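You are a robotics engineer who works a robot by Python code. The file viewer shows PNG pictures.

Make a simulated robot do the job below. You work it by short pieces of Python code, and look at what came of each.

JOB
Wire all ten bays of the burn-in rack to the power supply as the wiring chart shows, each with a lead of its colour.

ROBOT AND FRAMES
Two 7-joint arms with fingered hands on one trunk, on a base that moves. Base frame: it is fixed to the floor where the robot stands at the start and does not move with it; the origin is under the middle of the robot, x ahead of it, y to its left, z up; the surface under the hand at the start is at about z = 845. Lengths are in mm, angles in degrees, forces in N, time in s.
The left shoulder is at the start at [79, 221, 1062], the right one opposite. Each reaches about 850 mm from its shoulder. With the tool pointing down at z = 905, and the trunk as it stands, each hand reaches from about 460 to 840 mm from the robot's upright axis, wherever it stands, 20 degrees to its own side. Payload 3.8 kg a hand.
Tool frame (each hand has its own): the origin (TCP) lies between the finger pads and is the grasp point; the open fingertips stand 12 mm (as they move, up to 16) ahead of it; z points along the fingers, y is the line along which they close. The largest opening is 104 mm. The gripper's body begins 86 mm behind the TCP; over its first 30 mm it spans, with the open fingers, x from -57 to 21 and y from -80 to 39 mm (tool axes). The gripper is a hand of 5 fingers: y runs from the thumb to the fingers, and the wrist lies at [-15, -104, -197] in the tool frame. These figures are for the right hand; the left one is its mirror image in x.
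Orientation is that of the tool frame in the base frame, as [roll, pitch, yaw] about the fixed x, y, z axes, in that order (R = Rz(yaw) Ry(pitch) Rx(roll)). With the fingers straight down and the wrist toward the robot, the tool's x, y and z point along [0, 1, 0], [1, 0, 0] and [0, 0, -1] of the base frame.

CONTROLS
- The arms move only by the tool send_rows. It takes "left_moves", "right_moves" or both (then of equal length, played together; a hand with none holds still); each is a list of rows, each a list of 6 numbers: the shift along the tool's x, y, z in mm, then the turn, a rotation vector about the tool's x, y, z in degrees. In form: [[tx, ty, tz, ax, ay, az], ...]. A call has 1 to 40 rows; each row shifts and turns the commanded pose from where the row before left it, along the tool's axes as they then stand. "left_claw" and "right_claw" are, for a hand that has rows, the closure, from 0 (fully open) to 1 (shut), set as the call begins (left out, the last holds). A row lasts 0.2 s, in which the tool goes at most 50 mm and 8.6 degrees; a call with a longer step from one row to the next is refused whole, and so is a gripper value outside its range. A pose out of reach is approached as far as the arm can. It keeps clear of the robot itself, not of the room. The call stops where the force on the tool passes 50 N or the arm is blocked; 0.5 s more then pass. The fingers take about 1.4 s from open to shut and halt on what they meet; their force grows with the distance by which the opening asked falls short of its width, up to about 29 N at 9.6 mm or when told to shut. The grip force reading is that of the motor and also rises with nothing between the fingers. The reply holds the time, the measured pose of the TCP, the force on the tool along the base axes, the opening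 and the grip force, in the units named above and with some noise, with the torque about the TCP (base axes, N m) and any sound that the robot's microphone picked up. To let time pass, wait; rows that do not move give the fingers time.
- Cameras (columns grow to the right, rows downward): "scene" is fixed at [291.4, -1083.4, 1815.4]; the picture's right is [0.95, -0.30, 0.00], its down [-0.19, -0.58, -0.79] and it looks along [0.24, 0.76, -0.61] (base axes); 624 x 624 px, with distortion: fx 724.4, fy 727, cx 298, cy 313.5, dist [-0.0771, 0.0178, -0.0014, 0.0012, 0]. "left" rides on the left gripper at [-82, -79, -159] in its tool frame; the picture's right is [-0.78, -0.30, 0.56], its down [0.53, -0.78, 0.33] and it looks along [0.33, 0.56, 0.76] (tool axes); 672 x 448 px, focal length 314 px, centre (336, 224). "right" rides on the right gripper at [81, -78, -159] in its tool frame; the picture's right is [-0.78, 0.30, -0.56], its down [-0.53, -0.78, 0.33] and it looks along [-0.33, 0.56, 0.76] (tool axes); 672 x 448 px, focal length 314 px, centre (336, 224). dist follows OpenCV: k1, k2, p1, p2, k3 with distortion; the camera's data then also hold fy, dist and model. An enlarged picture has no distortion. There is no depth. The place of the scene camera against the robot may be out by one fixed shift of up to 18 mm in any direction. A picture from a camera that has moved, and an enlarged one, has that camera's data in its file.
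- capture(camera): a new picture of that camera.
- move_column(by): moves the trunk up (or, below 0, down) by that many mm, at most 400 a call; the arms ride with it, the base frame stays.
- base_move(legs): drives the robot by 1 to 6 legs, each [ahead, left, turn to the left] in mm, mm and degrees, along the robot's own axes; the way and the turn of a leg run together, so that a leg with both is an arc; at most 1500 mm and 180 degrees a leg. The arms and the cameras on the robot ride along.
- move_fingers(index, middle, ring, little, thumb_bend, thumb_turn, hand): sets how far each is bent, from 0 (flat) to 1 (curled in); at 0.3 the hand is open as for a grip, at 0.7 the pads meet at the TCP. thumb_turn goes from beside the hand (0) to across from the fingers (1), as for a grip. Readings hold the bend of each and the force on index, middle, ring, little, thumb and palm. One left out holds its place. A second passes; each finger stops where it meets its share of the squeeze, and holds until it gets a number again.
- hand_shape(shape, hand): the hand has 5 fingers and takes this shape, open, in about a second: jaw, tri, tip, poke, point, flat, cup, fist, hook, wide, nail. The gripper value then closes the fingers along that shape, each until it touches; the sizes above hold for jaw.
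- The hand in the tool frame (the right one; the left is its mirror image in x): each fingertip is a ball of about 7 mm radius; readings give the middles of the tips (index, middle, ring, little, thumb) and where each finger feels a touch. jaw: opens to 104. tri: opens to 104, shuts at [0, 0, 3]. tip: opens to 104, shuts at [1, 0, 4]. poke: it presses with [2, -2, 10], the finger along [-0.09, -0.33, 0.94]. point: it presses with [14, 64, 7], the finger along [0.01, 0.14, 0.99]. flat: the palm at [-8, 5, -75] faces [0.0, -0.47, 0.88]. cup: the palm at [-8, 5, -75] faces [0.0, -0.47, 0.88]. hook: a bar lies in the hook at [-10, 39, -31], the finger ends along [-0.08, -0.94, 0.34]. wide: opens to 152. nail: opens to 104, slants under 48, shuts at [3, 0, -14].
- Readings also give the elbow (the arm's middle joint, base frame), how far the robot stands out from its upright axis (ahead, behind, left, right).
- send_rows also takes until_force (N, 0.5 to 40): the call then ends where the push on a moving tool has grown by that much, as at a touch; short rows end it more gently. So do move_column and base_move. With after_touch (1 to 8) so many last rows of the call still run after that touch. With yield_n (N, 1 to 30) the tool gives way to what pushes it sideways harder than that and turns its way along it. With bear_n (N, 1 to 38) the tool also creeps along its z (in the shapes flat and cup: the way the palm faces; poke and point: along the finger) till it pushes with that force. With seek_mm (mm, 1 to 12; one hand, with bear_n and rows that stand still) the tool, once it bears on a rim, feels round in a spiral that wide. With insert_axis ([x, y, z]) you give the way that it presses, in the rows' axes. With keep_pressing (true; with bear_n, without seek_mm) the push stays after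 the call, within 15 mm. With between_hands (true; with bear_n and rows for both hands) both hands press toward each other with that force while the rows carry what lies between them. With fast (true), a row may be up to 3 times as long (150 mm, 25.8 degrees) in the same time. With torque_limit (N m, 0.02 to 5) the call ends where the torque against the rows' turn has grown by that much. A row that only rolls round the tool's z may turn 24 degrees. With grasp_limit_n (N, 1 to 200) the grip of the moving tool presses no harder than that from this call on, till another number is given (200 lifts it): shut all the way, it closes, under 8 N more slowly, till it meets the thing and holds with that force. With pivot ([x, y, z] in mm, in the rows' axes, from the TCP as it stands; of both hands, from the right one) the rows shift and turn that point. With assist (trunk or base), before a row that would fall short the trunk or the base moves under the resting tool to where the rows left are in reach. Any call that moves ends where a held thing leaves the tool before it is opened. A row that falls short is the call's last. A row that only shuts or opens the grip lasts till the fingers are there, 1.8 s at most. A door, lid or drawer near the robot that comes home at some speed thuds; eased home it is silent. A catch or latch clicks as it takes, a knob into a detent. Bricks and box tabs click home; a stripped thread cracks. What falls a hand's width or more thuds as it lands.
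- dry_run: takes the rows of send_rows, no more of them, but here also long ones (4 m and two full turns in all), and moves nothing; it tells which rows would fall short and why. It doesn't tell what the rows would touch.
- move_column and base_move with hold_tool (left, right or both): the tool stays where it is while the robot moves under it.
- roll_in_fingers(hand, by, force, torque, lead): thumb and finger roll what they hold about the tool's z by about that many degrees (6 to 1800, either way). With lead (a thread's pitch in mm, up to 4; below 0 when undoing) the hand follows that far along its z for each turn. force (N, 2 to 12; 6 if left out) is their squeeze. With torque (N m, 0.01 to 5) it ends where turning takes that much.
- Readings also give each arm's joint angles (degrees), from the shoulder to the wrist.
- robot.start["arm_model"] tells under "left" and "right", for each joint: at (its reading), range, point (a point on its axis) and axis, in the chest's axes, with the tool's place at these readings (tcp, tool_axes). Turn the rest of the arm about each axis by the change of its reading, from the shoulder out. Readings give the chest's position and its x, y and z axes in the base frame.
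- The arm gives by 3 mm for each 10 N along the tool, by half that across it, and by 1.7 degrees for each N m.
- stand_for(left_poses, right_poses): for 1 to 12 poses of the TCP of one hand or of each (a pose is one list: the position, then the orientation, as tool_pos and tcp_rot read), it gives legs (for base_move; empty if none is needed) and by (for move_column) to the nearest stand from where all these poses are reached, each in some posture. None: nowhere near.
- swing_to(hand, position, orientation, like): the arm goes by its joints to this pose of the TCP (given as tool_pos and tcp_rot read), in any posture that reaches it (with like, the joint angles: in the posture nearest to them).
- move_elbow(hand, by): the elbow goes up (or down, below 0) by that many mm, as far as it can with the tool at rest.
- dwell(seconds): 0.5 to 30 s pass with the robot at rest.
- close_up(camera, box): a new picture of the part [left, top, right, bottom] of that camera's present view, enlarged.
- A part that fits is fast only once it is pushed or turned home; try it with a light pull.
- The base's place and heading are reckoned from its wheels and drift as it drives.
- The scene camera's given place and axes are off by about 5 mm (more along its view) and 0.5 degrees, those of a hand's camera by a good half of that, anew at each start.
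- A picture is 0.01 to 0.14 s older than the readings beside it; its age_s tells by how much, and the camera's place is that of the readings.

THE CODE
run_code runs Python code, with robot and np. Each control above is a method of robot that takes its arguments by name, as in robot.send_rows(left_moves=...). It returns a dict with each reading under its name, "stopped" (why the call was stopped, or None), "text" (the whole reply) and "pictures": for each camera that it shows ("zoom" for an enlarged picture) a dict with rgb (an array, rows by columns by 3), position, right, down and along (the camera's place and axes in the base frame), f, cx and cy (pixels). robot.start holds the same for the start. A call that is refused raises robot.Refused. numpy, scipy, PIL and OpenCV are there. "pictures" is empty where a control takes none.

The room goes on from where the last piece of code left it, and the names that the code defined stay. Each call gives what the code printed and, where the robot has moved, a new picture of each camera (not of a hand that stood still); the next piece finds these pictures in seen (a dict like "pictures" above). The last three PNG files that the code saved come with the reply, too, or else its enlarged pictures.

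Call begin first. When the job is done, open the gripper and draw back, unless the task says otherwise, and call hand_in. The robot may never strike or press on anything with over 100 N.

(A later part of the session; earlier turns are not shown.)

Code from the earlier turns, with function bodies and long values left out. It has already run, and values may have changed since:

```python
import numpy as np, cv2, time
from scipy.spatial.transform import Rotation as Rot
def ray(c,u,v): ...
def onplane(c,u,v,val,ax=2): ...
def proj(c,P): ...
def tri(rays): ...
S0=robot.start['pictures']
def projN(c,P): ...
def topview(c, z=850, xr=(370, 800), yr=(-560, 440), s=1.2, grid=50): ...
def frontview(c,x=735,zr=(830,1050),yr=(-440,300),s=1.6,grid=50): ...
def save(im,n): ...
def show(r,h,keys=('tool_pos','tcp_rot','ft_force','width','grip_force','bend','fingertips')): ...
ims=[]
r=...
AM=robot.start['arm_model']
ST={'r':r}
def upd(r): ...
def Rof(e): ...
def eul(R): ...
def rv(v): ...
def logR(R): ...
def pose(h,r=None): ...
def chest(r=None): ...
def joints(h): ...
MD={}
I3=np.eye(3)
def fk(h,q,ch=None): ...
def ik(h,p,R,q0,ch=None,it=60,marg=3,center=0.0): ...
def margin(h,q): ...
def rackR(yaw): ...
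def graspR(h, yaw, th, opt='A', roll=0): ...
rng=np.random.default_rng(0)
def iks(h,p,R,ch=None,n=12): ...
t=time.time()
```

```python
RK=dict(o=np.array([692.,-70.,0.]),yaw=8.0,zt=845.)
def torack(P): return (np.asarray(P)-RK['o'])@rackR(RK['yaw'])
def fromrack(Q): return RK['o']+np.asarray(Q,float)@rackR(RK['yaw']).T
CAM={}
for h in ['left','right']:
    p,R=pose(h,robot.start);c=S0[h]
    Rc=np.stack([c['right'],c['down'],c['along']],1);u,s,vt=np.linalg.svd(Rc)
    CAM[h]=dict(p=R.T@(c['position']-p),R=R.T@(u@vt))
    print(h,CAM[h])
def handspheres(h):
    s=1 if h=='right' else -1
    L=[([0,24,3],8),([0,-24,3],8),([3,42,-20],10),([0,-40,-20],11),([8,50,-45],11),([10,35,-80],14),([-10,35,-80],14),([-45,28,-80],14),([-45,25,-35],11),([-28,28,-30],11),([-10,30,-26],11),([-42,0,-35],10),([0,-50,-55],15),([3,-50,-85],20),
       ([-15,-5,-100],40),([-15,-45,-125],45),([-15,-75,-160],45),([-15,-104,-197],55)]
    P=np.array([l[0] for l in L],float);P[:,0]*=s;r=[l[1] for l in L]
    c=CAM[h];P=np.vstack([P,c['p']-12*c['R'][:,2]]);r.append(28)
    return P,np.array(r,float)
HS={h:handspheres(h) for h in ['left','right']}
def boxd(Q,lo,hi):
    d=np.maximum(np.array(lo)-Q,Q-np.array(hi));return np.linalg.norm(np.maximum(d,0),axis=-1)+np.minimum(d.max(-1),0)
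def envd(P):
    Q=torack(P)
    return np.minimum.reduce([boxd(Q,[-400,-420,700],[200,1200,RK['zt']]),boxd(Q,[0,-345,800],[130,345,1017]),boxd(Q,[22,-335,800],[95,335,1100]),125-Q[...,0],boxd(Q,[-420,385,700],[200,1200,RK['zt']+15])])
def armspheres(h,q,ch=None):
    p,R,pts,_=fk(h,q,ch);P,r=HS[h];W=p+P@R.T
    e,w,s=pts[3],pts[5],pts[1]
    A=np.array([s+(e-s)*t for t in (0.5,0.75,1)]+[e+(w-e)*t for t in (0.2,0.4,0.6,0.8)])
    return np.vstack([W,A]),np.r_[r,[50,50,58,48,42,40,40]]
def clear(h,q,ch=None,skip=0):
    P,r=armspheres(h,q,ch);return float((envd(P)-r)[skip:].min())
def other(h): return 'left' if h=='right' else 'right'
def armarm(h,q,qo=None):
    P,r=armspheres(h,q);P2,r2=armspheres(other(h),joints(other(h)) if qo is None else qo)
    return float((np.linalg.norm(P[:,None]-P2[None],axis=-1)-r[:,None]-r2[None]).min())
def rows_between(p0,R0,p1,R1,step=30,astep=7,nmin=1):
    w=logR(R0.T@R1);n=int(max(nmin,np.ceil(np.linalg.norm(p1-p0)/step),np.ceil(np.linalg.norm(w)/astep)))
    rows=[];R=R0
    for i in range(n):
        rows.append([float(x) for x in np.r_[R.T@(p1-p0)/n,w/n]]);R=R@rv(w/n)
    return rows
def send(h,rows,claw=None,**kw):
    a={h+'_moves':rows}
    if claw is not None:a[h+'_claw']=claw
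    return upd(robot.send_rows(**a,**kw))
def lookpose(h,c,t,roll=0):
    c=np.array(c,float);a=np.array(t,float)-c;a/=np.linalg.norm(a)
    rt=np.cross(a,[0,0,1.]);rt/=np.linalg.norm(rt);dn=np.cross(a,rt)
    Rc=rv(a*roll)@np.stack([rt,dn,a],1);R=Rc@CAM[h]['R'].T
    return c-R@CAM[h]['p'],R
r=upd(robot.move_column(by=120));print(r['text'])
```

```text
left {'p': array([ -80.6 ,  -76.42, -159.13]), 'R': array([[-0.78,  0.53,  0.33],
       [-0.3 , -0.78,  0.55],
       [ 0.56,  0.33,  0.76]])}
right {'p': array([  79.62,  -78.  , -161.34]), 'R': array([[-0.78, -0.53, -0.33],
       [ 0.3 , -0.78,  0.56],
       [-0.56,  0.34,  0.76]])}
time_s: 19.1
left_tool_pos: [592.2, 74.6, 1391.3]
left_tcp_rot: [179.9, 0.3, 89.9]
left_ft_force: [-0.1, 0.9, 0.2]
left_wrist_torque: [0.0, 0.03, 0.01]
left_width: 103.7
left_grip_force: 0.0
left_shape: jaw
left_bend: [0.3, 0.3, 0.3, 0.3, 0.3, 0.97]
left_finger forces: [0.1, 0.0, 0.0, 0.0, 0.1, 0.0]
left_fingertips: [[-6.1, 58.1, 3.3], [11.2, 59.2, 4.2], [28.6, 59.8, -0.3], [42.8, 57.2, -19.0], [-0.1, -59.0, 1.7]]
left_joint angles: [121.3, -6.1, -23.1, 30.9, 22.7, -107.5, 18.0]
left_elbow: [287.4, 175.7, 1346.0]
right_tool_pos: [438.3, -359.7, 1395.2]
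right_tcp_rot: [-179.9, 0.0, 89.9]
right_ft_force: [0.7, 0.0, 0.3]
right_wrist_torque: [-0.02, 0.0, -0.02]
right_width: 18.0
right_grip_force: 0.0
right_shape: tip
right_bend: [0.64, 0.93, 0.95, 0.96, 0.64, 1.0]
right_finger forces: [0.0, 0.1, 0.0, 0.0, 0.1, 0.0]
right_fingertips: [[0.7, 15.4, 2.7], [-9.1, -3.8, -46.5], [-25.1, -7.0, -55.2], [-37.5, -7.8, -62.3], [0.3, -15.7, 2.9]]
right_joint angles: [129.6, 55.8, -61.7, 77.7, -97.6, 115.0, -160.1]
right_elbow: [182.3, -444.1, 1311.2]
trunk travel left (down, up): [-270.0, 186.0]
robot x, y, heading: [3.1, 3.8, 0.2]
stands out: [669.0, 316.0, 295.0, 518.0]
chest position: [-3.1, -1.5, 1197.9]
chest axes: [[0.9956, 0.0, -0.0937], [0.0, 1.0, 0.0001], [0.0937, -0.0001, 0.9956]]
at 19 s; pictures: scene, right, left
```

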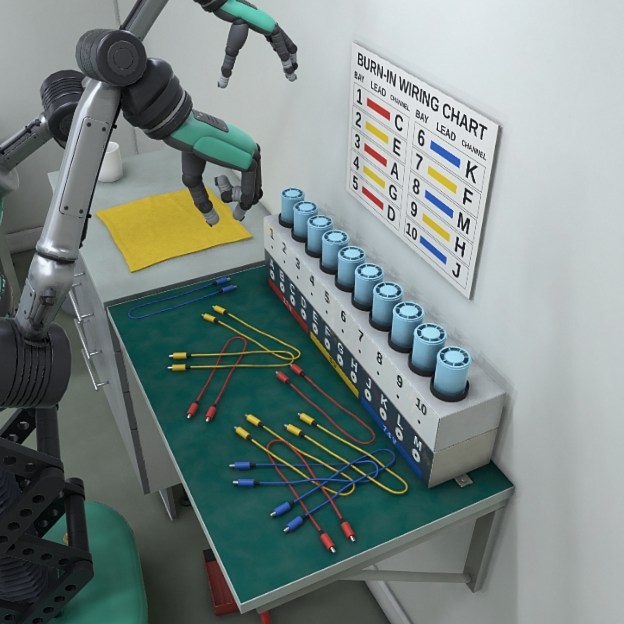

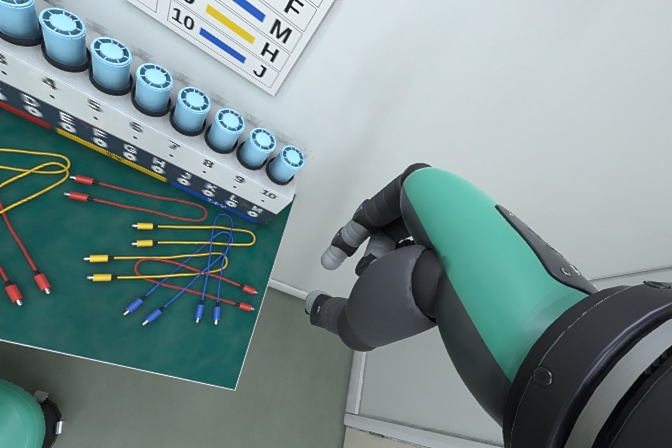

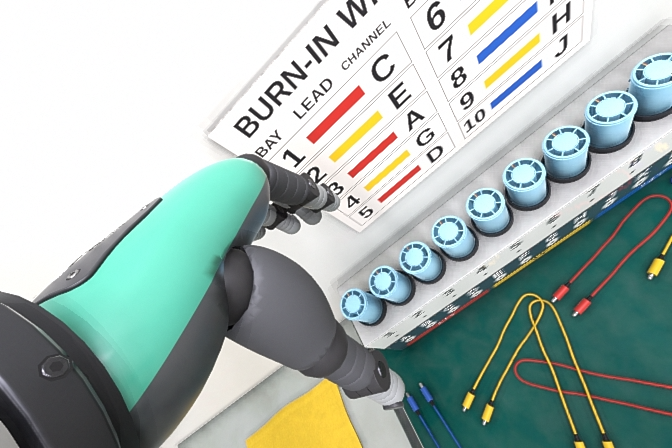

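```python
CH0=chest(robot.start);CH1=chest()
PL={'b1a':(545,288,8),'b1b':(552,251,8),'yAa':(512,177,120),'yAb':(485,155,120),'yBa':(400,52,172),'yBb':(393,15,172),'rAa':(430,-126,-120),'rAb':(397,-108,-120),
'rBa':(618,-60,110),'rBb':(585,-72,110),'yCa':(596,-195,122),'yCb':(564,-210,122),'yDa':(502,-165,120),'yDb':(475,-190,120),'b2a':(452,-263,168),'b2b':(450,-303,168),'b3a':(490,-372,-162),'b3b':(503,-405,-160),'rCa':(582,-443,-85),'rCb':(545,-455,-82)}
def best(h,p,R,ch,n=6):
    s=iks(h,np.array(p,float),R,ch,n);s=[(min(margin(h,q),clear(h,q,ch,skip=13)),q) for q in s]
    return max(s,key=lambda x:x[0]) if s else (-99,None)
t=time.time()
for k,(x,y,yw) in PL.items():
    if k[-1]=='b':continue
    print(k,[(h[0]+o,[int(best(h,(x,y,855),graspR(h,yw,33,o),ch)[0]) for ch in (CH0,CH1)]) for h in ('left','right') for o in 'AB'])
for v in (300,150,0,-150,-300):
  for z in (885,955):
    print(v,z,[(h[0]+o,[int(best(h,fromrack([-14,v,z]),graspR(h,8,33,o),ch)[0]) for ch in (CH0,CH1)]) for h in ('left','right') for o in 'AB'])
print(time.time()-t)
```

```text
b1a [('lA', [12, 24]), ('lB', [30, 44]), ('rA', [-99, -99]), ('rB', [12, 3])]
yAa [('lA', [-99, -99]), ('lB', [14, 15]), ('rA', [41, 33]), ('rB', [-99, -99])]
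yBa [('lA', [32, 33]), ('lB', [4, -99]), ('rA', [26, 38]), ('rB', [3, -99])]
rAa [('lA', [-59, 44]), ('lB', [10, -99]), ('rA', [7, 6]), ('rB', [12, 13])]
rBa [('lA', [-99, -99]), ('lB', [-99, -99]), ('rA', [20, 22]), ('rB', [-99, -99])]
yCa [('lA', [-99, -99]), ('lB', [-99, -99]), ('rA', [40, 43]), ('rB', [-99, -99])]
yDa [('lA', [-99, -99]), ('lB', [-99, -99]), ('rA', [34, 42]), ('rB', [3, -99])]
b2a [('lA', [-99, -99]), ('lB', [-99, -99]), ('rA', [26, 27]), ('rB', [3, -99])]
b3a [('lA', [-99, -99]), ('lB', [-99, -99]), ('rA', [-99, -99]), ('rB', [4, 13])]
rCa [('lA', [-99, -99]), ('lB', [-99, -99]), ('rA', [-4, -99]), ('rB', [36, 54])]
300 885 [('lA', [-52, 27]), ('lB', [15, 15]), ('rA', [-99, -99]), ('rB', [15, -99])]
300 955 [('lA', [14, 15]), ('lB', [23, 23]), ('rA', [-99, -99]), ('rB', [16, 3])]
150 885 [('lA', [16, 5]), ('lB', [15, 15]), ('rA', [5, -99]), ('rB', [15, 15])]
150 955 [('lA', [13, 8]), ('lB', [23, 23]), ('rA', [5, -99]), ('rB', [23, 23])]
0 885 [('lA', [-99, -99]), ('lB', [15, 15]), ('rA', [-14, 14]), ('rB', [15, 15])]
0 955 [('lA', [-99, -99]), ('lB', [23, 23]), ('rA', [10, 15]), ('rB', [23, 23])]
-150 885 [('lA', [-99, -99]), ('lB', [-99, -99]), ('rA', [28, 30]), ('rB', [15, 15])]
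-150 955 [('lA', [-99, -99]), ('lB', [-99, -99]), ('rA', [6, 22]), ('rB', [23, 23])]
-300 885 [('lA', [-99, -99]), ('lB', [-99, -99]), ('rA', [25, 30]), ('rB', [15, -99])]
-300 955 [('lA', [-99, -99]), ('lB', [-99, -99]), ('rA', [34, 36]), ('rB', [8, -99])]
39.084739208221436
at 19 s; pictures: none, as the robot has not moved
```

```python
def handclear(h,p,R,skip=0):
    P,r=HS[h];return float((envd(p+P@R.T)-r)[skip:].min())
def interp(p0,R0,p1,R1,step=25,astep=6):
    w=logR(R0.T@R1);n=int(max(1,np.ceil(np.linalg.norm(p1-p0)/step),np.ceil(np.linalg.norm(w)/astep)))
    return [(p0+(p1-p0)*i/n,R0@rv(w*i/n)) for i in range(1,n+1)]
def simpath(h,wps,q0=None,start=None,ch=None,skip=0,center=0.15):
    q=joints(h) if q0 is None else np.array(q0,float);p,R=start or pose(h);emax=0;cmin=1e9;mm=1e9;aa=1e9;jump=0
    for p1,R1 in wps:
        for pp,RR in interp(p,R,np.array(p1,float),R1):
            qn,e=ik(h,pp,RR,q,ch,it=14,marg=1,center=center);jump=max(jump,np.abs(qn-q).max());q=qn
            emax=max(emax,e);cmin=min(cmin,clear(h,q,ch,skip));mm=min(mm,margin(h,q));aa=min(aa,armarm(h,q))
        p,R=np.array(p1,float),R1
    return dict(err=round(emax,1),clear=round(cmin),marg=round(mm),armarm=round(aa),jump=round(jump),q=np.round(q))
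def pathrows(h,wps,step=30,astep=7,start=None):
    p,R=start or pose(h);rows=[]
    for p1,R1 in wps:
        p1=np.array(p1,float);rows+=rows_between(p,R,p1,R1,step,astep);p,R=p1,R1
    return rows
def dry(h,wps):
    rows=pathrows(h,wps,step=400,astep=60)
    return robot.dry_run(**{h+'_moves':rows})
p,R=lookpose('right',(400,-230,1150),(715,-260,890),roll=0)
print(p,eul(R),handclear('right',p,R))
print(simpath('right',[(p,R)]))
d=dry('right',[(p,R)]);print(d.keys());print(d['text'])
```

```text
[ 525.88 -237.35  999.82] [161.65 -38.56  78.5 ] 138.68880112679244
{'err': 0.0, 'clear': 139, 'marg': 6, 'armarm': 247, 'jump': 11, 'q': array([  70.,   84.,  -79.,  127., -158.,   34.,  -69.])}
dict_keys(['stopped', 'text', 'every row is in reach', 'right fingertips at the last pose, as now bent (base frame)', 'pictures'])
every row is in reach
right fingertips at the last pose, as now bent (base frame): [[541.0, -240.0, 1004.0], [501.0, -266.0, 1030.0], [493.0, -282.0, 1026.0], [487.0, -294.0, 1023.0], [513.0, -229.0, 996.0]]
at 19 s; pictures: scene
```

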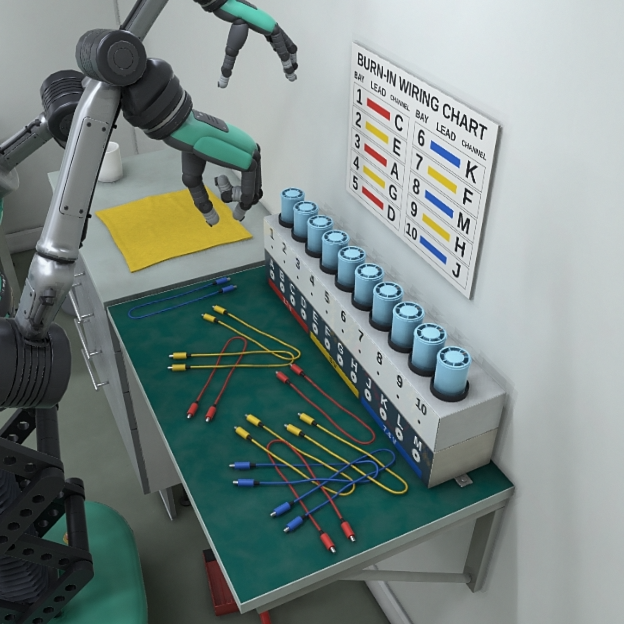

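```python
def go(h,wps,claw=None,step=30,astep=7,check=True,**kw):
    rows=pathrows(h,wps,step,astep)
    if check and len(rows)>3:
        d=dry(h,wps)
        if 'every row is in reach' not in d['text']:
            print('DRY:',d['text'][:600]);raise RuntimeError('not in reach')
    for i in range(0,len(rows),40):
        r=send(h,rows[i:i+40],claw if i==0 else None,**kw)
        if r['stopped']: print('STOPPED',r['stopped']);raise RuntimeError('stopped')
    return r
def err(h,p,R):
    pp,RR=pose(h);return np.array(p)-pp,logR(R@RR.T)
def zoom(cam,box):
    r=upd(robot.close_up(camera=cam,box=[float(b) for b in box]));return r['pictures']['zoom']
def cap(cam):
    r=upd(robot.capture(camera=cam));return r['pictures'][cam]
r=go('right',[(p,R)]);print(err('right',p,R),joints('right'))
c=cap('right')
print(robot.capture(camera='right').keys())
for i in range(4):
    c=cap('right');print(c['position'],c['along'],pose('right')[0])
z=zoom('right',[280,120,448,232])
```

```text
(array([ 0.18, -0.65, -2.18]), array([-0.23,  0.09, -0.07])) [  73.    84.2  -82.8  126.5 -158.3   33.2  -68. ]
dict_keys(['stopped', 'text', 'taken', 'pictures'])
[ 401.9 -228.5 1152.6] [ 0.77 -0.07 -0.64] [ 525.7 -236.7 1002. ]
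[ 401.9 -228.5 1152.6] [ 0.77 -0.07 -0.64] [ 525.7 -236.7 1002. ]
[ 401.9 -228.5 1152.6] [ 0.77 -0.07 -0.64] [ 525.7 -236.7 1002. ]
[ 401.9 -228.5 1152.6] [ 0.77 -0.07 -0.64] [ 525.7 -236.7 1002. ]
at 23 s; pictures: scene, right, 042_zoom.png
```

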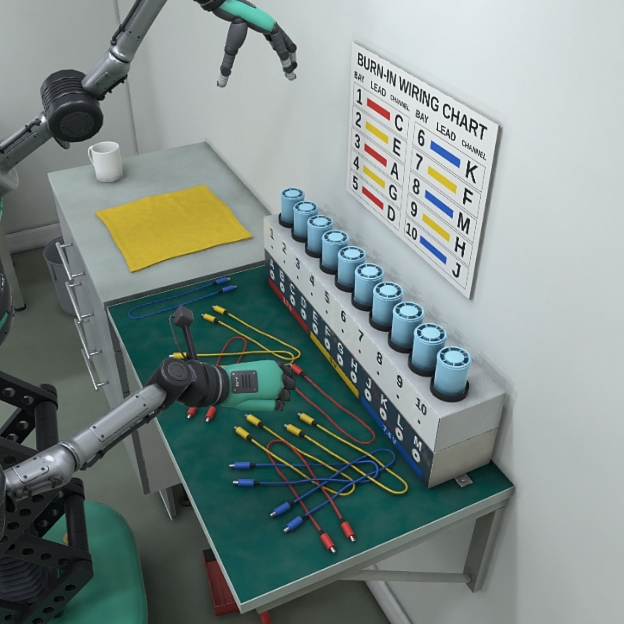

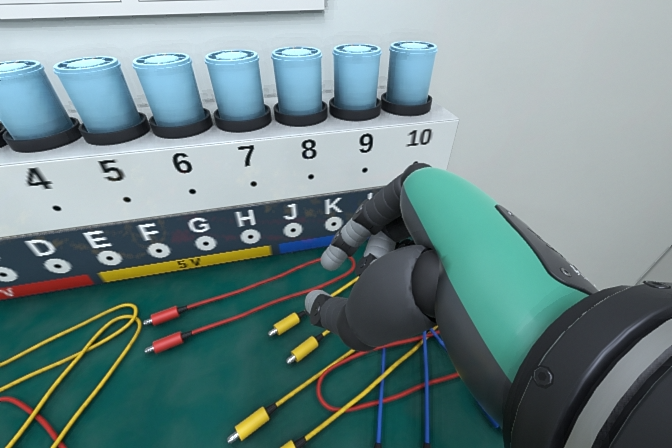

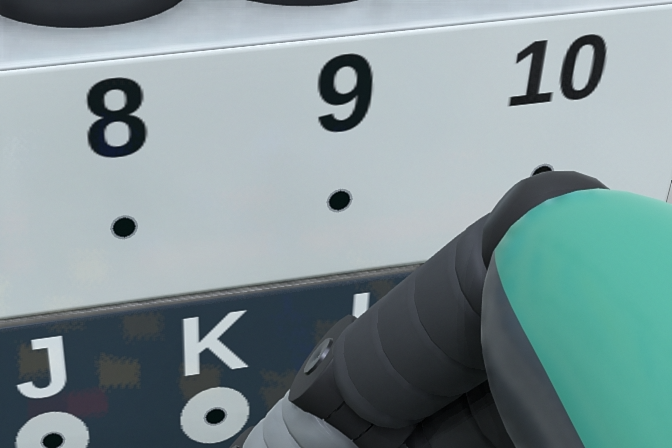

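```python
from scipy.optimize import least_squares
from scipy import ndimage as ndi
CHN='ABCDEFGHJKLM'
NAMES=[str(i) for i in range(1,11)]+list(CHN)
RP=np.array([692,-70,8,66,55,955,885,0,0.])  # ox oy yaw sb sc zb zc v0 uc
def hole(n,RPx=None):
    ox,oy,yw,sb,sc,zb,zc,v0,uc=RP if RPx is None else RPx
    Q=[0,(5.5-int(n))*sb,zb] if n.isdigit() else [uc,v0+(5.5-CHN.index(n))*sc,zc]
    return np.array([ox,oy,0])+rackR(yw)@np.array(Q)
c=cap('right')
man=[(c,dict(zip('456789DEFGHJK',[(57,208),(127,199),(192,191),(254,184),(311,177),(365,170),(58,266),(111,257),(160,250),(206,243),(251,236),(293,230),(334,224)]))),
(S0['right'],{'4':(41,29),'5':(93,68),'10':(283,180),'E':(54,81),'J':(195,155),'M':(272,194)}),
(S0['left'],{'1':(367,335),'3':(438,281),'4':(473,259),'E':(490,259)})]
def f(x): return np.concatenate([proj(cc,hole(n,x))-uv for cc,d in man[:1] for n,uv in d.items()]+[[x[7],x[8]],proj(S0['scene'],hole('M',x))-[416,456],proj(S0['scene'],hole('10',x))-[413,420],proj(S0['right'],hole('M',x))-[272,194],proj(S0['right'],hole('E',x))-[54,81]])
s=least_squares(f,RP);print(s.x,np.abs(s.fun).max());RP=s.x
def camfix(c,h,cal=None):
    # apply mount correction (shift in camera axes, rotation) to a picture's camera data
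    cal=CAL[h] if cal is None else cal
    Rc=np.stack([c['right'],c['down'],c['along']],1);u,s_,vt=np.linalg.svd(Rc);Rc=u@vt
    d=dict(c);d['position']=np.array(c['position'])+Rc@cal[:3];Rn=Rc@rv(cal[3:6]);d['right'],d['down'],d['along']=Rn.T
    return d
CAL={k:np.zeros(6) for k in ['left','right','scene']}
def findhole(c,P,tol=4.0,dbg=None):
    # rectify onto the face plane round P and find a dark disc; returns pixel
    s=8;n=int(2*(tol+7)*s);Rr=rackR(RP[2]);a=(np.arange(n)-(n-1)/2)/s
    V,Z=np.meshgrid(-a,-a);W=P+V[...,None]*Rr[:,1]+Z[...,None]*Rr[:,2]
    u,v=projN(c,W);H_,W_=c['rgb'].shape[:2]
    if u.min()<0 or v.min()<0 or u.max()>W_-1 or v.max()>H_-1:return None
    im=cv2.remap(np.ascontiguousarray(c['rgb']),u,v,cv2.INTER_LINEAR);g=im.astype(float).mean(2)
    if dbg is not None: dbg.append(cv2.resize(im,(88,88)))
    hi=np.percentile(g,75);lo=ndi.gaussian_filter(g,4).min()
    if hi-lo<45:return None
    lab,k=ndi.label(g<(hi+lo)/2);bestb=None
    for i in range(1,k+1):
        m=lab==i;A=m.sum()/s/s
        if not 18<A<52 or m[0].any() or m[-1].any() or m[:,0].any() or m[:,-1].any():continue
        yy,xx=np.nonzero(m);ev=np.linalg.eigvalsh(np.cov(xx,yy))
        if ev[1]/ev[0]>1.8 or m.sum()/(4*np.pi*np.sqrt(ev[0]*ev[1]))<0.95:continue
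        dv=-(xx.mean()-(n-1)/2)/s;dz=-(yy.mean()-(n-1)/2)/s;dd=np.hypot(dv,dz)
        if dd<tol and (bestb is None or dd<bestb[0]):bestb=(dd,dv,dz,2*np.sqrt(A/np.pi))
    if bestb is None:return None
    Pw=P+bestb[1]*Rr[:,1]+bestb[2]*Rr[:,2]
    return proj(c,Pw),Pw,bestb[3]
OBS=[]
def strip(c): return {k:v for k,v in c.items() if k!='rgb'}
def survey(cam,tol=5,names=NAMES,dbg=None,bw=168):
    c=camfix(cap(cam),cam);H_,W_=c['rgb'].shape[:2];todo={}
    for n in names:
        uv=proj(c,hole(n))
        if (hole(n)-c['position'])@c['along']>50 and 12<uv[0]<W_-12 and 12<uv[1]<H_-12:todo[n]=uv
    bh=bw*H_/W_;found={};vid=len({o['vid'] for o in OBS})+1000*len(OBS)
    while todo:
        n0=min(todo,key=lambda n:todo[n][0]);u0=todo[n0][0]-18
        grp=[n for n in todo if todo[n][0]<u0+bw-18 and abs(todo[n][1]-todo[n0][1])<bh-36]
        while max(todo[n][1] for n in grp)-min(todo[n][1] for n in grp)>bh-36: grp.remove(max([n for n in grp if n!=n0],key=lambda n:abs(todo[n][1]-todo[n0][1])))
        vc=(max(todo[n][1] for n in grp)+min(todo[n][1] for n in grp))/2
        u0=np.clip(u0,0,W_-bw);v0=np.clip(vc-bh/2,0,H_-bh)
        z=zoom(cam,[u0,v0,u0+bw,v0+bh]);zf=camfix(z,cam)
        for n in grp:
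            o=findhole(zf,hole(n),tol,dbg);del todo[n]
            if o: OBS.append(dict(cam=cam,c=strip(z),n=n,uv=o[0],vid=vid));found[n]=(np.round(torack(o[1])-torack(hole(n)),1)[1:].tolist(),round(o[2],1))
    return found
def tiles(L,w=12):
    L=L+[np.zeros_like(L[0])]*((-len(L))%w);return np.vstack([np.hstack(L[i:i+w]) for i in range(0,len(L),w)])
dbg=[];print(survey('right',dbg=dbg));print(survey('scene',tol=9,dbg=dbg,bw=104));save(tiles(dbg),'a.png')
```

```text
[690.9  -70.33   7.1   63.86  53.97 967.04 890.77   0.81   1.69] 8.007440918494979
{'5': ([0.1, -0.9], np.float64(6.5)), 'E': ([-0.6, -1.6], np.float64(6.6)), 'F': ([-0.7, -0.8], np.float64(6.6)), '6': ([-0.4, -0.1], np.float64(6.5)), '7': ([-0.5, 0.7], np.float64(6.5)), '8': ([-0.2, 1.4], np.float64(6.4)), 'G': ([-0.4, 0.0], np.float64(6.5)), 'H': ([0.1, 0.9], np.float64(6.5)), 'J': ([0.9, 1.8], np.float64(6.5)), '9': ([0.5, 2.2], np.float64(6.4)), 'K': ([1.9, 2.6], np.float64(6.5))}
{'7': ([1.5, -7.8], np.float64(6.9)), '8': ([-1.3, -6.1], np.float64(6.9)), '9': ([-4.1, -4.4], np.float64(6.9)), '10': ([-6.7, -2.6], np.float64(6.8)), 'K': ([1.9, -8.4], np.float64(6.9)), 'L': ([0.4, -6.7], np.float64(6.9)), 'M': ([-0.7, -5.4], np.float64(6.8))}
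at 23 s; pictures: a.png
```

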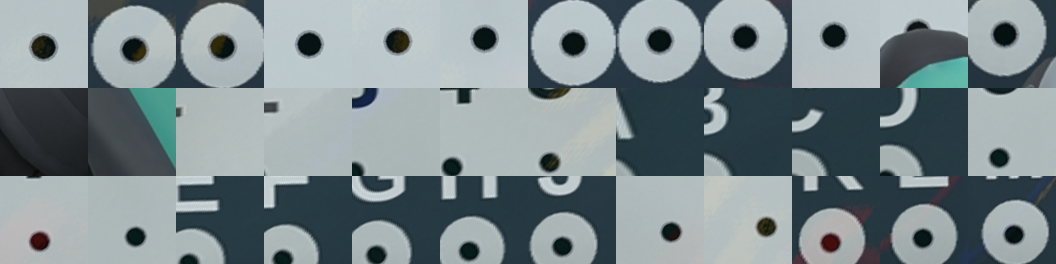

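```python
RK['o']=np.array([RP[0],RP[1],0]);RK['yaw']=RP[2]
V=[]
V.append((fromrack([-110,-250,980]),graspR('right',8,33)))
V.append((fromrack([-80,-300,930]),graspR('right',8,45)))
V.append((fromrack([-120,-200,950]),graspR('right',-25,50)))
V.append((fromrack([-110,-130,950]),graspR('right',35,55)))
V.append((fromrack([-130,-60,960]),graspR('right',20,60,roll=-35)))
V.append((fromrack([-100,-60,960]),graspR('right',8,35)))
V.append((fromrack([-150,40,960]),graspR('right',25,50)))
V.append((fromrack([-150,-150,1000]),graspR('right',8,50,roll=30)))
q=joints('right');st=pose('right')
for v in V:
    s=simpath('right',[v],q,st);print(s);q=s['q'];st=v
```

```text
{'err': 0.0, 'clear': 100, 'marg': 5, 'armarm': 348, 'jump': 6, 'q': array([  89.,   56.,  -92.,   99., -143.,   85.,  -38.])}
{'err': 0.0, 'clear': 67, 'marg': 10, 'armarm': 377, 'jump': 5, 'q': array([  88.,   57., -104.,   91., -154.,   67.,  -23.])}
{'err': 0.0, 'clear': 70, 'marg': 11, 'armarm': 325, 'jump': 8, 'q': array([ 101.,   30., -120.,   88., -130.,  102.,   14.])}
{'err': 179.3, 'clear': 78, 'marg': 1, 'armarm': 329, 'jump': 13, 'q': array([ 123.,   47., -146.,  118., -163.,   57.,    4.])}
{'err': 166.7, 'clear': 70, 'marg': 1, 'armarm': 308, 'jump': 8, 'q': array([ 108.,   13., -146.,  107., -162.,  105.,   12.])}
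{'err': 0.0, 'clear': 89, 'marg': 2, 'armarm': 245, 'jump': 7, 'q': array([ 108.,   24., -120.,   95., -125.,   88.,   -9.])}
{'err': 0.0, 'clear': 92, 'marg': 21, 'armarm': 231, 'jump': 5, 'q': array([ 110.,   20., -125.,  114., -143.,   87.,   10.])}
{'err': 0.0, 'clear': 95, 'marg': 21, 'armarm': 239, 'jump': 7, 'q': array([  98.,   65., -102.,  120., -135.,   71.,   -4.])}
at 23 s; pictures: none, as the robot has not moved
```

```python
def fmt(d): return {k:(v[0],float(v[1])) for k,v in d.items()}
VV=[V[0],V[1],V[2],V[5],V[6],(fromrack([-150,-20,990]),graspR('right',20,60,roll=-25)),V[7]]
for v in VV:
    try:
        r=go('right',[v])
    except RuntimeError as e:
        print('skip',e)
        if 'stopped' in str(e):break
        continue
    r=send('right',[[0]*6]*2)
    print(err('right',*v),joints('right'));print(fmt(survey('right',tol=6)))
save(np.zeros((8,8,3),np.uint8),'a.png')
```

```text
(array([-0.48, -1.11, -1.2 ]), array([ 0.19, -0.17, -0.09])) [  77.8   55.3  -77.7   99.  -148.    88.9  -43.5]
{'K': ([-0.2, 5.2], 6.3)}
(array([ 0.47,  2.18, -0.2 ]), array([ 0.03,  0.31, -0.13])) [  70.    57.5  -79.7   91.3 -161.1   69.6  -31.6]
{'L': ([0.1, 5.0], 6.3)}
(array([-0.38, -2.92,  1.4 ]), array([-0.03, -0.21,  0.18])) [  79.3   34.6  -90.2   87.4 -153.3  112.5    0.4]
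{'K': ([-1.3, 1.7], 6.4), 'L': ([0.8, 3.3], 6.4), 'M': ([3.3, 4.5], 6.3), '10': ([1.8, 3.7], 6.3)}
(array([-1.33,  1.37,  0.1 ]), array([ 0.21,  0.23, -0.23])) [  95.4   29.  -103.7   95.3 -136.7   96.5  -16.7]
{'H': ([0.6, 1.5], 6.4), 'J': ([3.1, 3.4], 6.3)}
(array([ 1.6 , -1.17, -1.8 ]), array([-0.08, -0.14,  0.45])) [  98.5   25.7 -113.3  113.7 -150.8   94.     0.8]
{'C': ([-0.1, -3.4], 6.6), 'D': ([-0.5, -2.4], 6.6), 'E': ([-0.4, -1.4], 6.6), 'F': ([-0.1, -0.4], 6.5), '6': ([2.1, 0.7], 6.5), 'G': ([0.7, 0.6], 6.5), 'H': ([1.8, 1.6], 6.5), 'J': ([3.4, 2.6], 6.4), '7': ([2.9, 1.5], 6.4), '8': ([4.2, 2.4], 6.4)}
(array([-0.68, -1.51,  1.2 ]), array([-0.3 , -0.1 , -0.21])) [ 109.4   17.2 -135.5  114.7 -158.9  106.1   10.5]
{'5': ([1.0, -0.6], 6.5), 'F': ([-0.8, -0.4], 6.5), '6': ([1.3, 0.1], 6.5), '7': ([2.0, 0.8], 6.4), 'H': ([1.1, 1.2], 6.4), 'J': ([2.6, 2.1], 6.4), 'G': ([-0.0, 0.4], 6.5), '8': ([3.1, 1.4], 6.4), '9': ([4.7, 2.1], 6.5)}
(array([-2.02,  2.09, -1.8 ]), array([ 0.42, -0.02, -0.24])) [ 117.6   61.9 -123.   119.4 -131.1   64.5    1.1]
{'6': ([-4.9, 1.3], 6.4), 'F': ([-4.6, -0.2], 6.5), 'G': ([-4.5, 1.2], 6.5), '7': ([-4.7, 2.5], 6.4), 'H': ([-3.8, 2.4], 6.5), 'J': ([-2.9, 3.9], 6.4), '8': ([-4.0, 3.7], 6.4), '9': ([-2.6, 4.9], 6.3), 'K': ([-1.5, 5.1], 6.4)}
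at 37 s; pictures: scene, right, a.png
```

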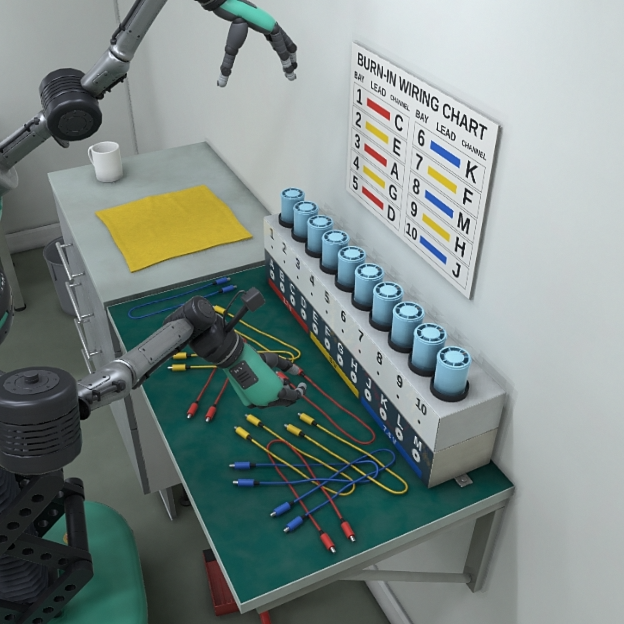

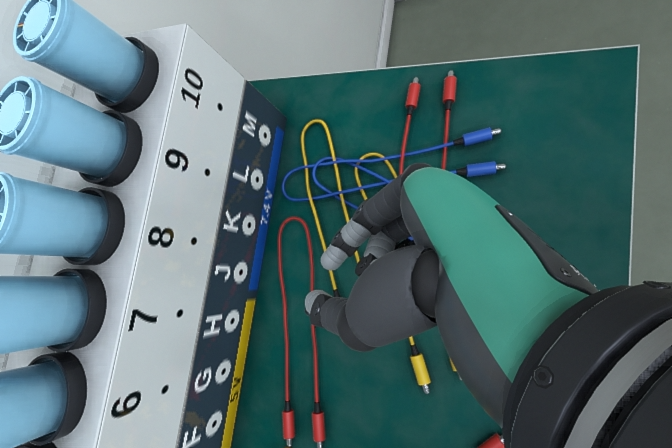

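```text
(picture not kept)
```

```python
def bundle(obs,cams,verbose=True,apply=True):
    global RP
    def unpack(x): return x[:9],{k:x[9+6*i:15+6*i] for i,k in enumerate(cams)}
    def f(x):
        rp,cal=unpack(x);res=[]
        for o in obs:
            c=camfix(o['c'],o['cam'],cal[o['cam']]);P=hole(o['n'],rp);d=(P-c['position'])@c['along']
            res.append((proj(c,P)-o['uv'])*d/c['f']/0.3)
        for k in cams: res.append(cal[k]/(np.array([3,3,3,.35,.35,.35]) if k!='scene' else np.array([12,12,14,.6,.6,.6])))
        return np.concatenate(res)
    s=least_squares(f,np.r_[RP,np.concatenate([CAL[k] for k in cams])],loss='soft_l1')
    rp,cal=unpack(s.x);res=s.fun[:2*len(obs)].reshape(-1,2)*0.3
    sd=np.sqrt(np.diag(np.linalg.inv(s.jac.T@s.jac)))
    if verbose:
        print('RP',rp,'sd',sd[:9]);
        for i,k in enumerate(cams):print(k,cal[k],'sd',sd[9+6*i:15+6*i])
        for vid in sorted({o['vid'] for o in obs}):
            m=np.array([o['vid']==vid for o in obs]);print(vid,[o['cam'] for o in obs if o['vid']==vid][0],m.sum(),res[m].mean(0),res[m].std(0))
    if apply:
        RP=rp.copy();CAL.update({k:v.copy() for k,v in cal.items()});RK['o']=np.array([RP[0],RP[1],0]);RK['yaw']=RP[2]
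bundle(OBS,['right','scene'])
print(fmt(survey('scene',tol=7,bw=104)))
bundle(OBS,['right','scene'])
save(np.zeros((8,8,3),np.uint8),'a.png')
```

```text
RP [693.27 -70.24   7.81  65.03  54.14 964.13 887.97   0.39  -0.41] sd [0.32 0.24 0.09 0.09 0.05 0.24 0.22 0.17 0.27]
right [ 1.88 -1.38 -1.93 -0.41  0.06  0.02] sd [0.72 0.71 0.34 0.09 0.11 0.05]
scene [ 7.65 -3.08  2.12  0.01 -0.09  0.35] sd [6.14 4.68 2.95 0.2  0.25 0.2 ]
0 right 11 [-0.06  0.15] [0.37 0.21]
11001 scene 7 [-0. -0.] [0.07 0.03]
18002 right 1 [ 0.71 -1.46] [0. 0.]
19003 right 1 [ 1.04 -1.45] [0. 0.]
20004 right 4 [-0.88  0.35] [0.16 0.18]
24005 right 2 [-0.54 -0.62] [0.14 0.15]
26006 right 10 [-0.02 -0.15] [0.12 0.25]
36007 right 9 [-0.08 -0.12] [0.12 0.1 ]
45008 right 9 [0.42 0.12] [0.24 0.09]
{'1': ([-1.2, 0.6], 6.9), '2': ([-0.9, 0.5], 6.8), '3': ([-0.6, 0.4], 6.7), '4': ([-0.4, 0.3], 6.8), '5': ([-0.1, 0.2], 6.8), 'A': ([-2.4, 0.9], 6.7), 'B': ([-2.2, 0.9], 6.7), 'C': ([-1.8, 0.8], 6.7), 'D': ([-1.4, 0.6], 6.8), '6': ([-0.1, 0.1], 6.8), '7': ([0.1, -0.0], 6.8), '8': ([0.2, -0.1], 6.8), 'E': ([-1.3, 0.6], 6.8), 'F': ([-0.9, 0.4], 6.8), 'G': ([-0.7, 0.4], 6.8), 'H': ([-0.4, 0.2], 6.8), 'J': ([-0.3, 0.3], 6.8), '9': ([0.2, -0.2], 6.8), '10': ([0.1, -0.1], 6.8), 'K': ([-0.1, 0.1], 6.8), 'L': ([0.0, 0.1], 6.8), 'M': ([0.3, -0.1], 6.8)}
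RP [693.32 -70.15   7.8   65.1   54.12 964.17 888.     0.27  -0.44] sd [0.32 0.24 0.09 0.07 0.05 0.24 0.22 0.14 0.25]
right [ 1.8  -1.36 -2.03 -0.41  0.07  0.03] sd [0.72 0.72 0.34 0.09 0.11 0.05]
scene [12.55 -1.71  2.95  0.07 -0.29  0.42] sd [3.77 2.39 2.3  0.09 0.15 0.17]
0 right 11 [-0.03  0.15] [0.37 0.22]
11001 scene 7 [-0.03 -0.02] [0.05 0.02]
18002 right 1 [ 0.74 -1.43] [0. 0.]
19003 right 1 [ 1.08 -1.4 ] [0. 0.]
20004 right 4 [-0.83  0.35] [0.15 0.1 ]
24005 right 2 [-0.52 -0.61] [0.13 0.13]
26006 right 10 [-0.01 -0.17] [0.15 0.31]
36007 right 9 [-0.08 -0.13] [0.12 0.1 ]
45008 right 9 [0.42 0.12] [0.24 0.09]
54009 scene 22 [0.01 0.01] [0.04 0.04]
at 37 s; pictures: a.png
```

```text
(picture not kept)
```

```python
z1=zoom('right',[270,110,420,230])
z2=zoom('right',[395,60,520,185])
z3=zoom('scene',[270,420,380,530])
print(z2['rgb'].shape)
zc=camfix(z2,'right')
im=topview(zc,z=852,xr=(440,620),yr=(-500,-340),s=5,grid=20)
save(z1['rgb'],'a.png');save(im,'b.png');save(z3['rgb'],'c.png')
```

```text
(448, 672, 3)
at 37 s; pictures: a.png, b.png, c.png
```

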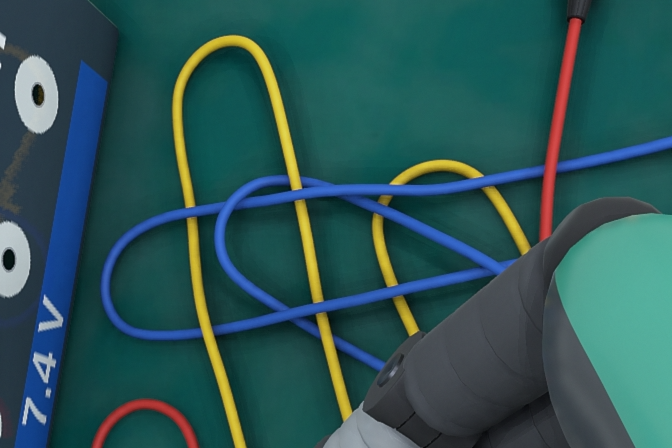

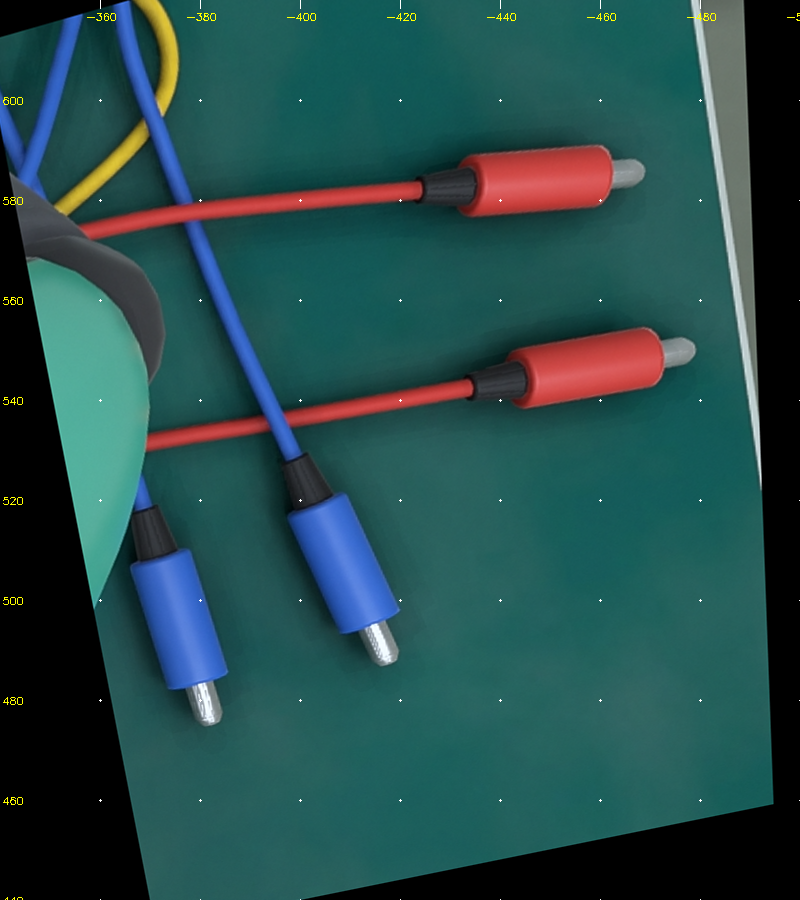

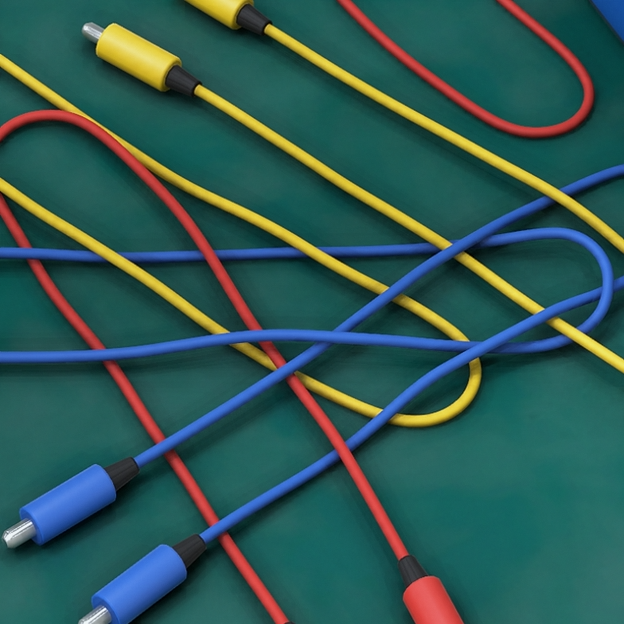

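```python
TH=33
def famtest(h,pick,yaw,tgt,opt='A',n=10,ch=None):
    Rp=graspR(h,yaw,TH,opt);pp=np.array(pick,float);out=[]
    for q in iks(h,pp,Rp,ch,n):
        dy=((RP[2]-yaw+180)%360)-180
        for d in (dy,dy-360*np.sign(dy)):
            if abs(d)>230:continue
            e=hole(tgt)-rackR(RP[2])[:,0]*13
            s0=pp+[0,0,80];s1=e-rackR(RP[2])[:,0]*70+[0,0,20]
            wps=[(s0,Rp)]+[(s0+(s1-s0)*t,graspR(h,yaw+d*t,TH,opt)) for t in (0.33,0.66,1)]+[(e,graspR(h,RP[2],TH,opt))]
            s=simpath(h,wps,q,(pp,Rp),ch,skip=13);out.append((np.round(q).astype(int).tolist(),round(d),s))
    return out
for k,t in (('rBb','G'),('b2a','K')):
    x,y,yw=PL[k];print(k)
    for o in famtest('right',(x,y,852),yw,t):print(o)
```

```text
rBb
([65, 39, -76, 75, 95, -36, 11], -102, {'err': 0.0, 'clear': 30, 'marg': 13, 'armarm': 275, 'jump': 12, 'q': array([ 54.,  -5., -37.,  55., -22., -88., 124.])})
([37, 15, -19, 75, 55, -66, 1], -102, {'err': 0.0, 'clear': 30, 'marg': 15, 'armarm': 275, 'jump': 10, 'q': array([ 52.,  -8., -30.,  55., -30., -86., 121.])})
([102, 30, -137, 75, 4, 16, 140], -102, {'err': 1.1, 'clear': 30, 'marg': 1, 'armarm': 275, 'jump': 65, 'q': array([ 57.,  -1., -45.,  55., -14., -89., 128.])})
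([106, 26, -144, 75, -156, -17, -54], -102, {'err': 30.3, 'clear': 30, 'marg': 1, 'armarm': 275, 'jump': 60, 'q': array([  92.,    5., -115.,   55., -127.,   78.,  -22.])})
b2a
([70, 48, -81, 58, -53, 88, 116], -160, {'err': 32.6, 'clear': 30, 'marg': 1, 'armarm': 357, 'jump': 69, 'q': array([ 60.,  23., -54.,  63.,   6., -81., 126.])})
([70, 48, -81, 58, -53, 88, 116], 200, {'err': 127.3, 'clear': 30, 'marg': 1, 'armarm': 302, 'jump': 26, 'q': array([  92.,   26., -113.,   63., -133.,   69.,  -30.])})
([95, -6, 130, 58, 83, 102, 66], -160, {'err': 126.4, 'clear': 19, 'marg': 1, 'armarm': 190, 'jump': 48, 'q': array([107., -22., 146.,  60., 163., -25., 129.])})
([95, -6, 130, 58, 83, 102, 66], 200, {'err': 130.0, 'clear': 9, 'marg': 1, 'armarm': 193, 'jump': 25, 'q': array([109., -22., 146.,  62., -29.,  23., -42.])})
at 37 s; pictures: none, as the robot has not moved
```

```python
def jcheck(h,qs,q0=None):
    q=joints(h) if q0 is None else np.array(q0,float);out=[]
    for q1 in qs:
        q1=np.array(q1,float);p0=fk(h,q)[0];p1=fk(h,q1)[0];cm=aa=1e9;dev=0;zm=1e9;xm=1e9
        for t in np.linspace(0,1,25):
            qq=q+(q1-q)*t;cm=min(cm,clear(h,qq));aa=min(aa,armarm(h,qq));p=fk(h,qq)[0];dev=max(dev,np.linalg.norm(p-(p0+(p1-p0)*t)));zm=min(zm,p[2]);xm=min(xm,p[0])
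        out.append(dict(clear=round(cm),armarm=round(aa),dev=round(dev),sink=round(min(p0[2],p1[2])-zm),xmin=round(xm),end=np.round(p1).tolist()));q=q1
    return out
def swing(h,q):
    p,R,_,_=fk(h,np.array(q,float))
    r=upd(robot.swing_to(hand=h,position=[float(x) for x in p],orientation=[float(x) for x in eul(R)],like=[float(x) for x in q]))
    if r['stopped']: print('STOPPED',r['stopped']);raise RuntimeError('stopped')
    return r
print(joints('right'))
qa=[105,55,-110,105,-110,10,0];qb=[90,50,-95,100,0,5,0];qc=[80,48,-85,95,95,-25,10]
for o in jcheck('right',[qa,qb,qc]):print(o)
print(jcheck('right',[qc]))
```

```text
[ 117.6   61.9 -123.   119.4 -131.1   64.5    1.1]
{'clear': 73, 'armarm': 286, 'dev': 31, 'sink': 0, 'xmin': 562, 'end': [613.0, -70.0, 1101.0]}
{'clear': 71, 'armarm': 255, 'dev': 4, 'sink': 0, 'xmin': 613, 'end': [624.0, -36.0, 1079.0]}
{'clear': 41, 'armarm': 253, 'dev': 45, 'sink': 0, 'xmin': 570, 'end': [570.0, -36.0, 978.0]}
[{'clear': 49, 'armarm': 248, 'dev': 143, 'sink': 11, 'xmin': 503, 'end': [570.0, -36.0, 978.0]}]
at 37 s; pictures: none, as the robot has not moved
```

```python
qa=[100,60,-100,112,-110,10,0];qb=[92,58,-90,110,0,5,0];qc=[88,55,-85,105,95,-25,10]
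o=jcheck('right',[qa,qb,qc]);print(o)
if min(x['clear'] for x in o)>60:
    for q in (qa,qb,qc):
        r=swing('right',q);print(joints('right'),pose('right')[0])
```

```text
[{'clear': 104, 'armarm': 241, 'dev': 40, 'sink': 0, 'xmin': 562, 'end': [581.0, -57.0, 1149.0]}, {'clear': 111, 'armarm': 204, 'dev': 3, 'sink': 0, 'xmin': 581, 'end': [589.0, -48.0, 1152.0]}, {'clear': 92, 'armarm': 204, 'dev': 44, 'sink': 0, 'xmin': 550, 'end': [550.0, -44.0, 1059.0]}]
[ 102.4   59.8 -103.   111.7 -108.5    8.7   -0.6] [ 581.1  -56.8 1148.6]
[ 91.7  58.  -89.  110.4  -8.5   4.6   8.5] [ 589.4  -47.  1152.4]
[ 85.6  54.8 -81.9 105.1  92.7 -26.5  11.2] [ 551.2  -42.8 1055.9]
at 45 s; pictures: scene, right
```

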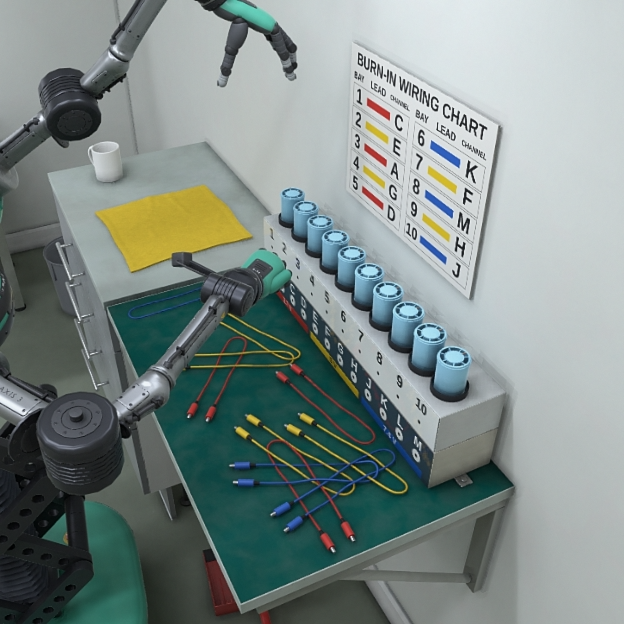

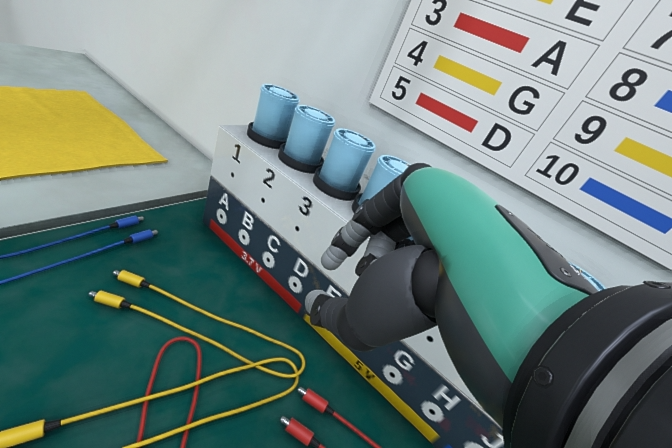

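```python
print(fmt(survey('right',tol=6)))
RB,LB,LP,RPIN=6.0,25.0,9.5,2.75
def colmask(rgb,col):
    hsv=cv2.cvtColor(np.ascontiguousarray(rgb),cv2.COLOR_RGB2HSV).astype(int);H,S,Vv=hsv[...,0],hsv[...,1],hsv[...,2]
    if col=='r':return ((H<9)|(H>170))&(S>85)&(Vv>55)
    if col=='y':return (H>17)&(H<36)&(S>95)&(Vv>70)
    if col=='b':return (H>103)&(H<122)&(S>100)&(Vv>70)
def basis(a):
    a=a/np.linalg.norm(a);b=np.cross(a,[0,0,1.]) if abs(a[2])<0.95 else np.cross(a,[1.,0,0]);b/=np.linalg.norm(b);return b,np.cross(a,b)
ANG=np.linspace(0,2*np.pi,48,endpoint=False)
def cylhull(c,ctr,a,r,s0,s1):
    b,d=basis(a);ring=r*(np.cos(ANG)[:,None]*b+np.sin(ANG)[:,None]*d)
    P=np.vstack([ctr+a*s0+ring,ctr+a*s1+ring]);q=P-c['position'];z=q@c['along']
    uv=np.stack([c['f']*(q@c['right'])/z+c['cx'],c.get('fy',c['f'])*(q@c['down'])/z+c['cy']],1) if 'dist' not in c else np.stack(projN(c,P),1).astype(float)
    idx=cv2.convexHull(uv.astype(np.float32),returnPoints=False).ravel();return uv[idx]
def sdpoly(hull,pts):
    e=np.roll(hull,-1,0)-hull;n=np.stack([e[:,1],-e[:,0]],1);n/=np.linalg.norm(n,axis=1)[:,None]+1e-12
    if ((hull.mean(0)-hull[0])@n[0])>0:n=-n
    return (pts@n.T-(hull*n).sum(1)).max(1)
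def avec(yaw,pitch=0):
    y,p=np.radians(yaw),np.radians(pitch);return np.array([np.cos(y)*np.cos(p),np.sin(y)*np.cos(p),np.sin(p)])
def drawplug(c,ctr,a,im=None,col=(255,255,255)):
    im=np.ascontiguousarray(c['rgb']).copy() if im is None else im
    for r_,s0,s1 in ((RB,-LB/2,LB/2),(RPIN,LB/2,LB/2+LP)):
        cv2.polylines(im,[np.round(cylhull(c,ctr,a,r_,s0,s1)*16).astype(np.int32)],True,col,1,cv2.LINE_AA,4)
    return im
def zoomat(cam,P,mm=70):
    c=camfix(cap(cam),cam);uv=proj(c,P);d=(P-c['position'])@c['along'];H_,W_=c['rgb'].shape[:2]
    bh=max(mm*c['f']/d,H_/6);bw=bh*W_/H_
    u0=np.clip(uv[0]-bw/2,0,W_-bw);v0=np.clip(uv[1]-bh/2,0,H_-bh)
    return camfix(zoom(cam,[u0,v0,u0+bw,v0+bh]),cam)
def blobpts(c,col,P,near=16):
    sc=c['f']/((P-c['position'])@c['along']);m=colmask(c['rgb'],col).astype(np.uint8)
    m=cv2.morphologyEx(m,cv2.MORPH_CLOSE,np.ones((3,3),np.uint8))
    k=int(5.5*sc)|1;mo=cv2.morphologyEx(m,cv2.MORPH_OPEN,cv2.getStructuringElement(cv2.MORPH_ELLIPSE,(k,k)))
    n,lab,st,cen=cv2.connectedComponentsWithStats(mo);uv=proj(c,P)
    cand=[i for i in range(1,n) if st[i,4]/sc/sc>110 and np.linalg.norm(cen[i]-uv)/sc<near]
    if not cand:return None,None,sc
    i=min(cand,key=lambda i:np.linalg.norm(cen[i]-uv));k2=int(2.0*sc)|1
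    mm=m&cv2.dilate((lab==i).astype(np.uint8),np.ones((k2,k2),np.uint8))
    cs,_=cv2.findContours(mm,cv2.RETR_EXTERNAL,cv2.CHAIN_APPROX_NONE);pts=max(cs,key=len)[:,0].astype(float)
    return pts[::max(1,len(pts)//250)],cen[i],sc
def fittable(c,col,P,yaw,z=None,near=16,free=False):
    z=RK['zt']+RB if z is None else z;P=np.array([P[0],P[1],z],float)
    pts,cen,sc=blobpts(c,col,P,near)
    if pts is None:return None
    P0=onplane(c,cen[0],cen[1],z)
    def f(x):
        r_,l_=(x[3],x[4]) if free else (RB,LB)
        return (sdpoly(cylhull(c,np.array([x[0],x[1],z]),avec(x[2]),r_,-l_/2,l_/2),pts)+0.5)/sc
    s=min((least_squares(f,[P0[0],P0[1],yaw+dy]+([RB,LB] if free else []),loss='cauchy',f_scale=0.25,diff_step=None,x_scale=1.0) for dy in (0,-25,25)),key=lambda s:s.cost)
    return dict(p=np.array([s.x[0],s.x[1],z]),yaw=s.x[2],x=s.x,inl=float((np.abs(s.fun)<0.4).mean()),c=c)
tgt=(np.array([585,-72,851+45.]),graspR('right',110,TH))
print(simpath('right',[tgt]))
r=go('right',[tgt],claw=0.72);r=send('right',[[0]*6]*2)
z=zoomat('right',np.array([585,-72,851.]),90);F=fittable(z,'r',(585,-72),110,free=True);print(F['x'],F['inl'])
save(drawplug(z,F['p'],avec(F['yaw'])),'a.png');show(r,'right')
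```

```text
{'1': ([2.8, -1.7], 6.8), '2': ([2.4, -1.4], 6.6), '3': ([2.0, -1.2], 6.7), 'A': ([1.7, -2.0], 6.7), 'B': ([1.4, -1.7], 6.6), 'C': ([1.2, -1.5], 6.6), 'D': ([0.9, -1.4], 6.6), '6': ([0.4, -0.4], 6.7), 'G': ([-0.1, -0.7], 6.7), 'H': ([-0.6, -0.6], 6.7)}
{'err': 0.0, 'clear': 40, 'marg': 41, 'armarm': 285, 'jump': 5, 'q': array([ 68.,  42., -73.,  81.,  92., -40.,  17.])}
Traceback (most recent call last):
  File "code19", line 57, in <module>
    z=zoomat('right',np.array([585,-72,851.]),90);F=fittable(z,'r',(585,-72),110,free=True);print(F['x'],F['inl'])
                                                                                                  ~^^^^^
TypeError: 'NoneType' object is not subscriptable
at 47 s; pictures: scene, right, 121_zoom.png, 122_zoom.png, 127_zoom.png
```

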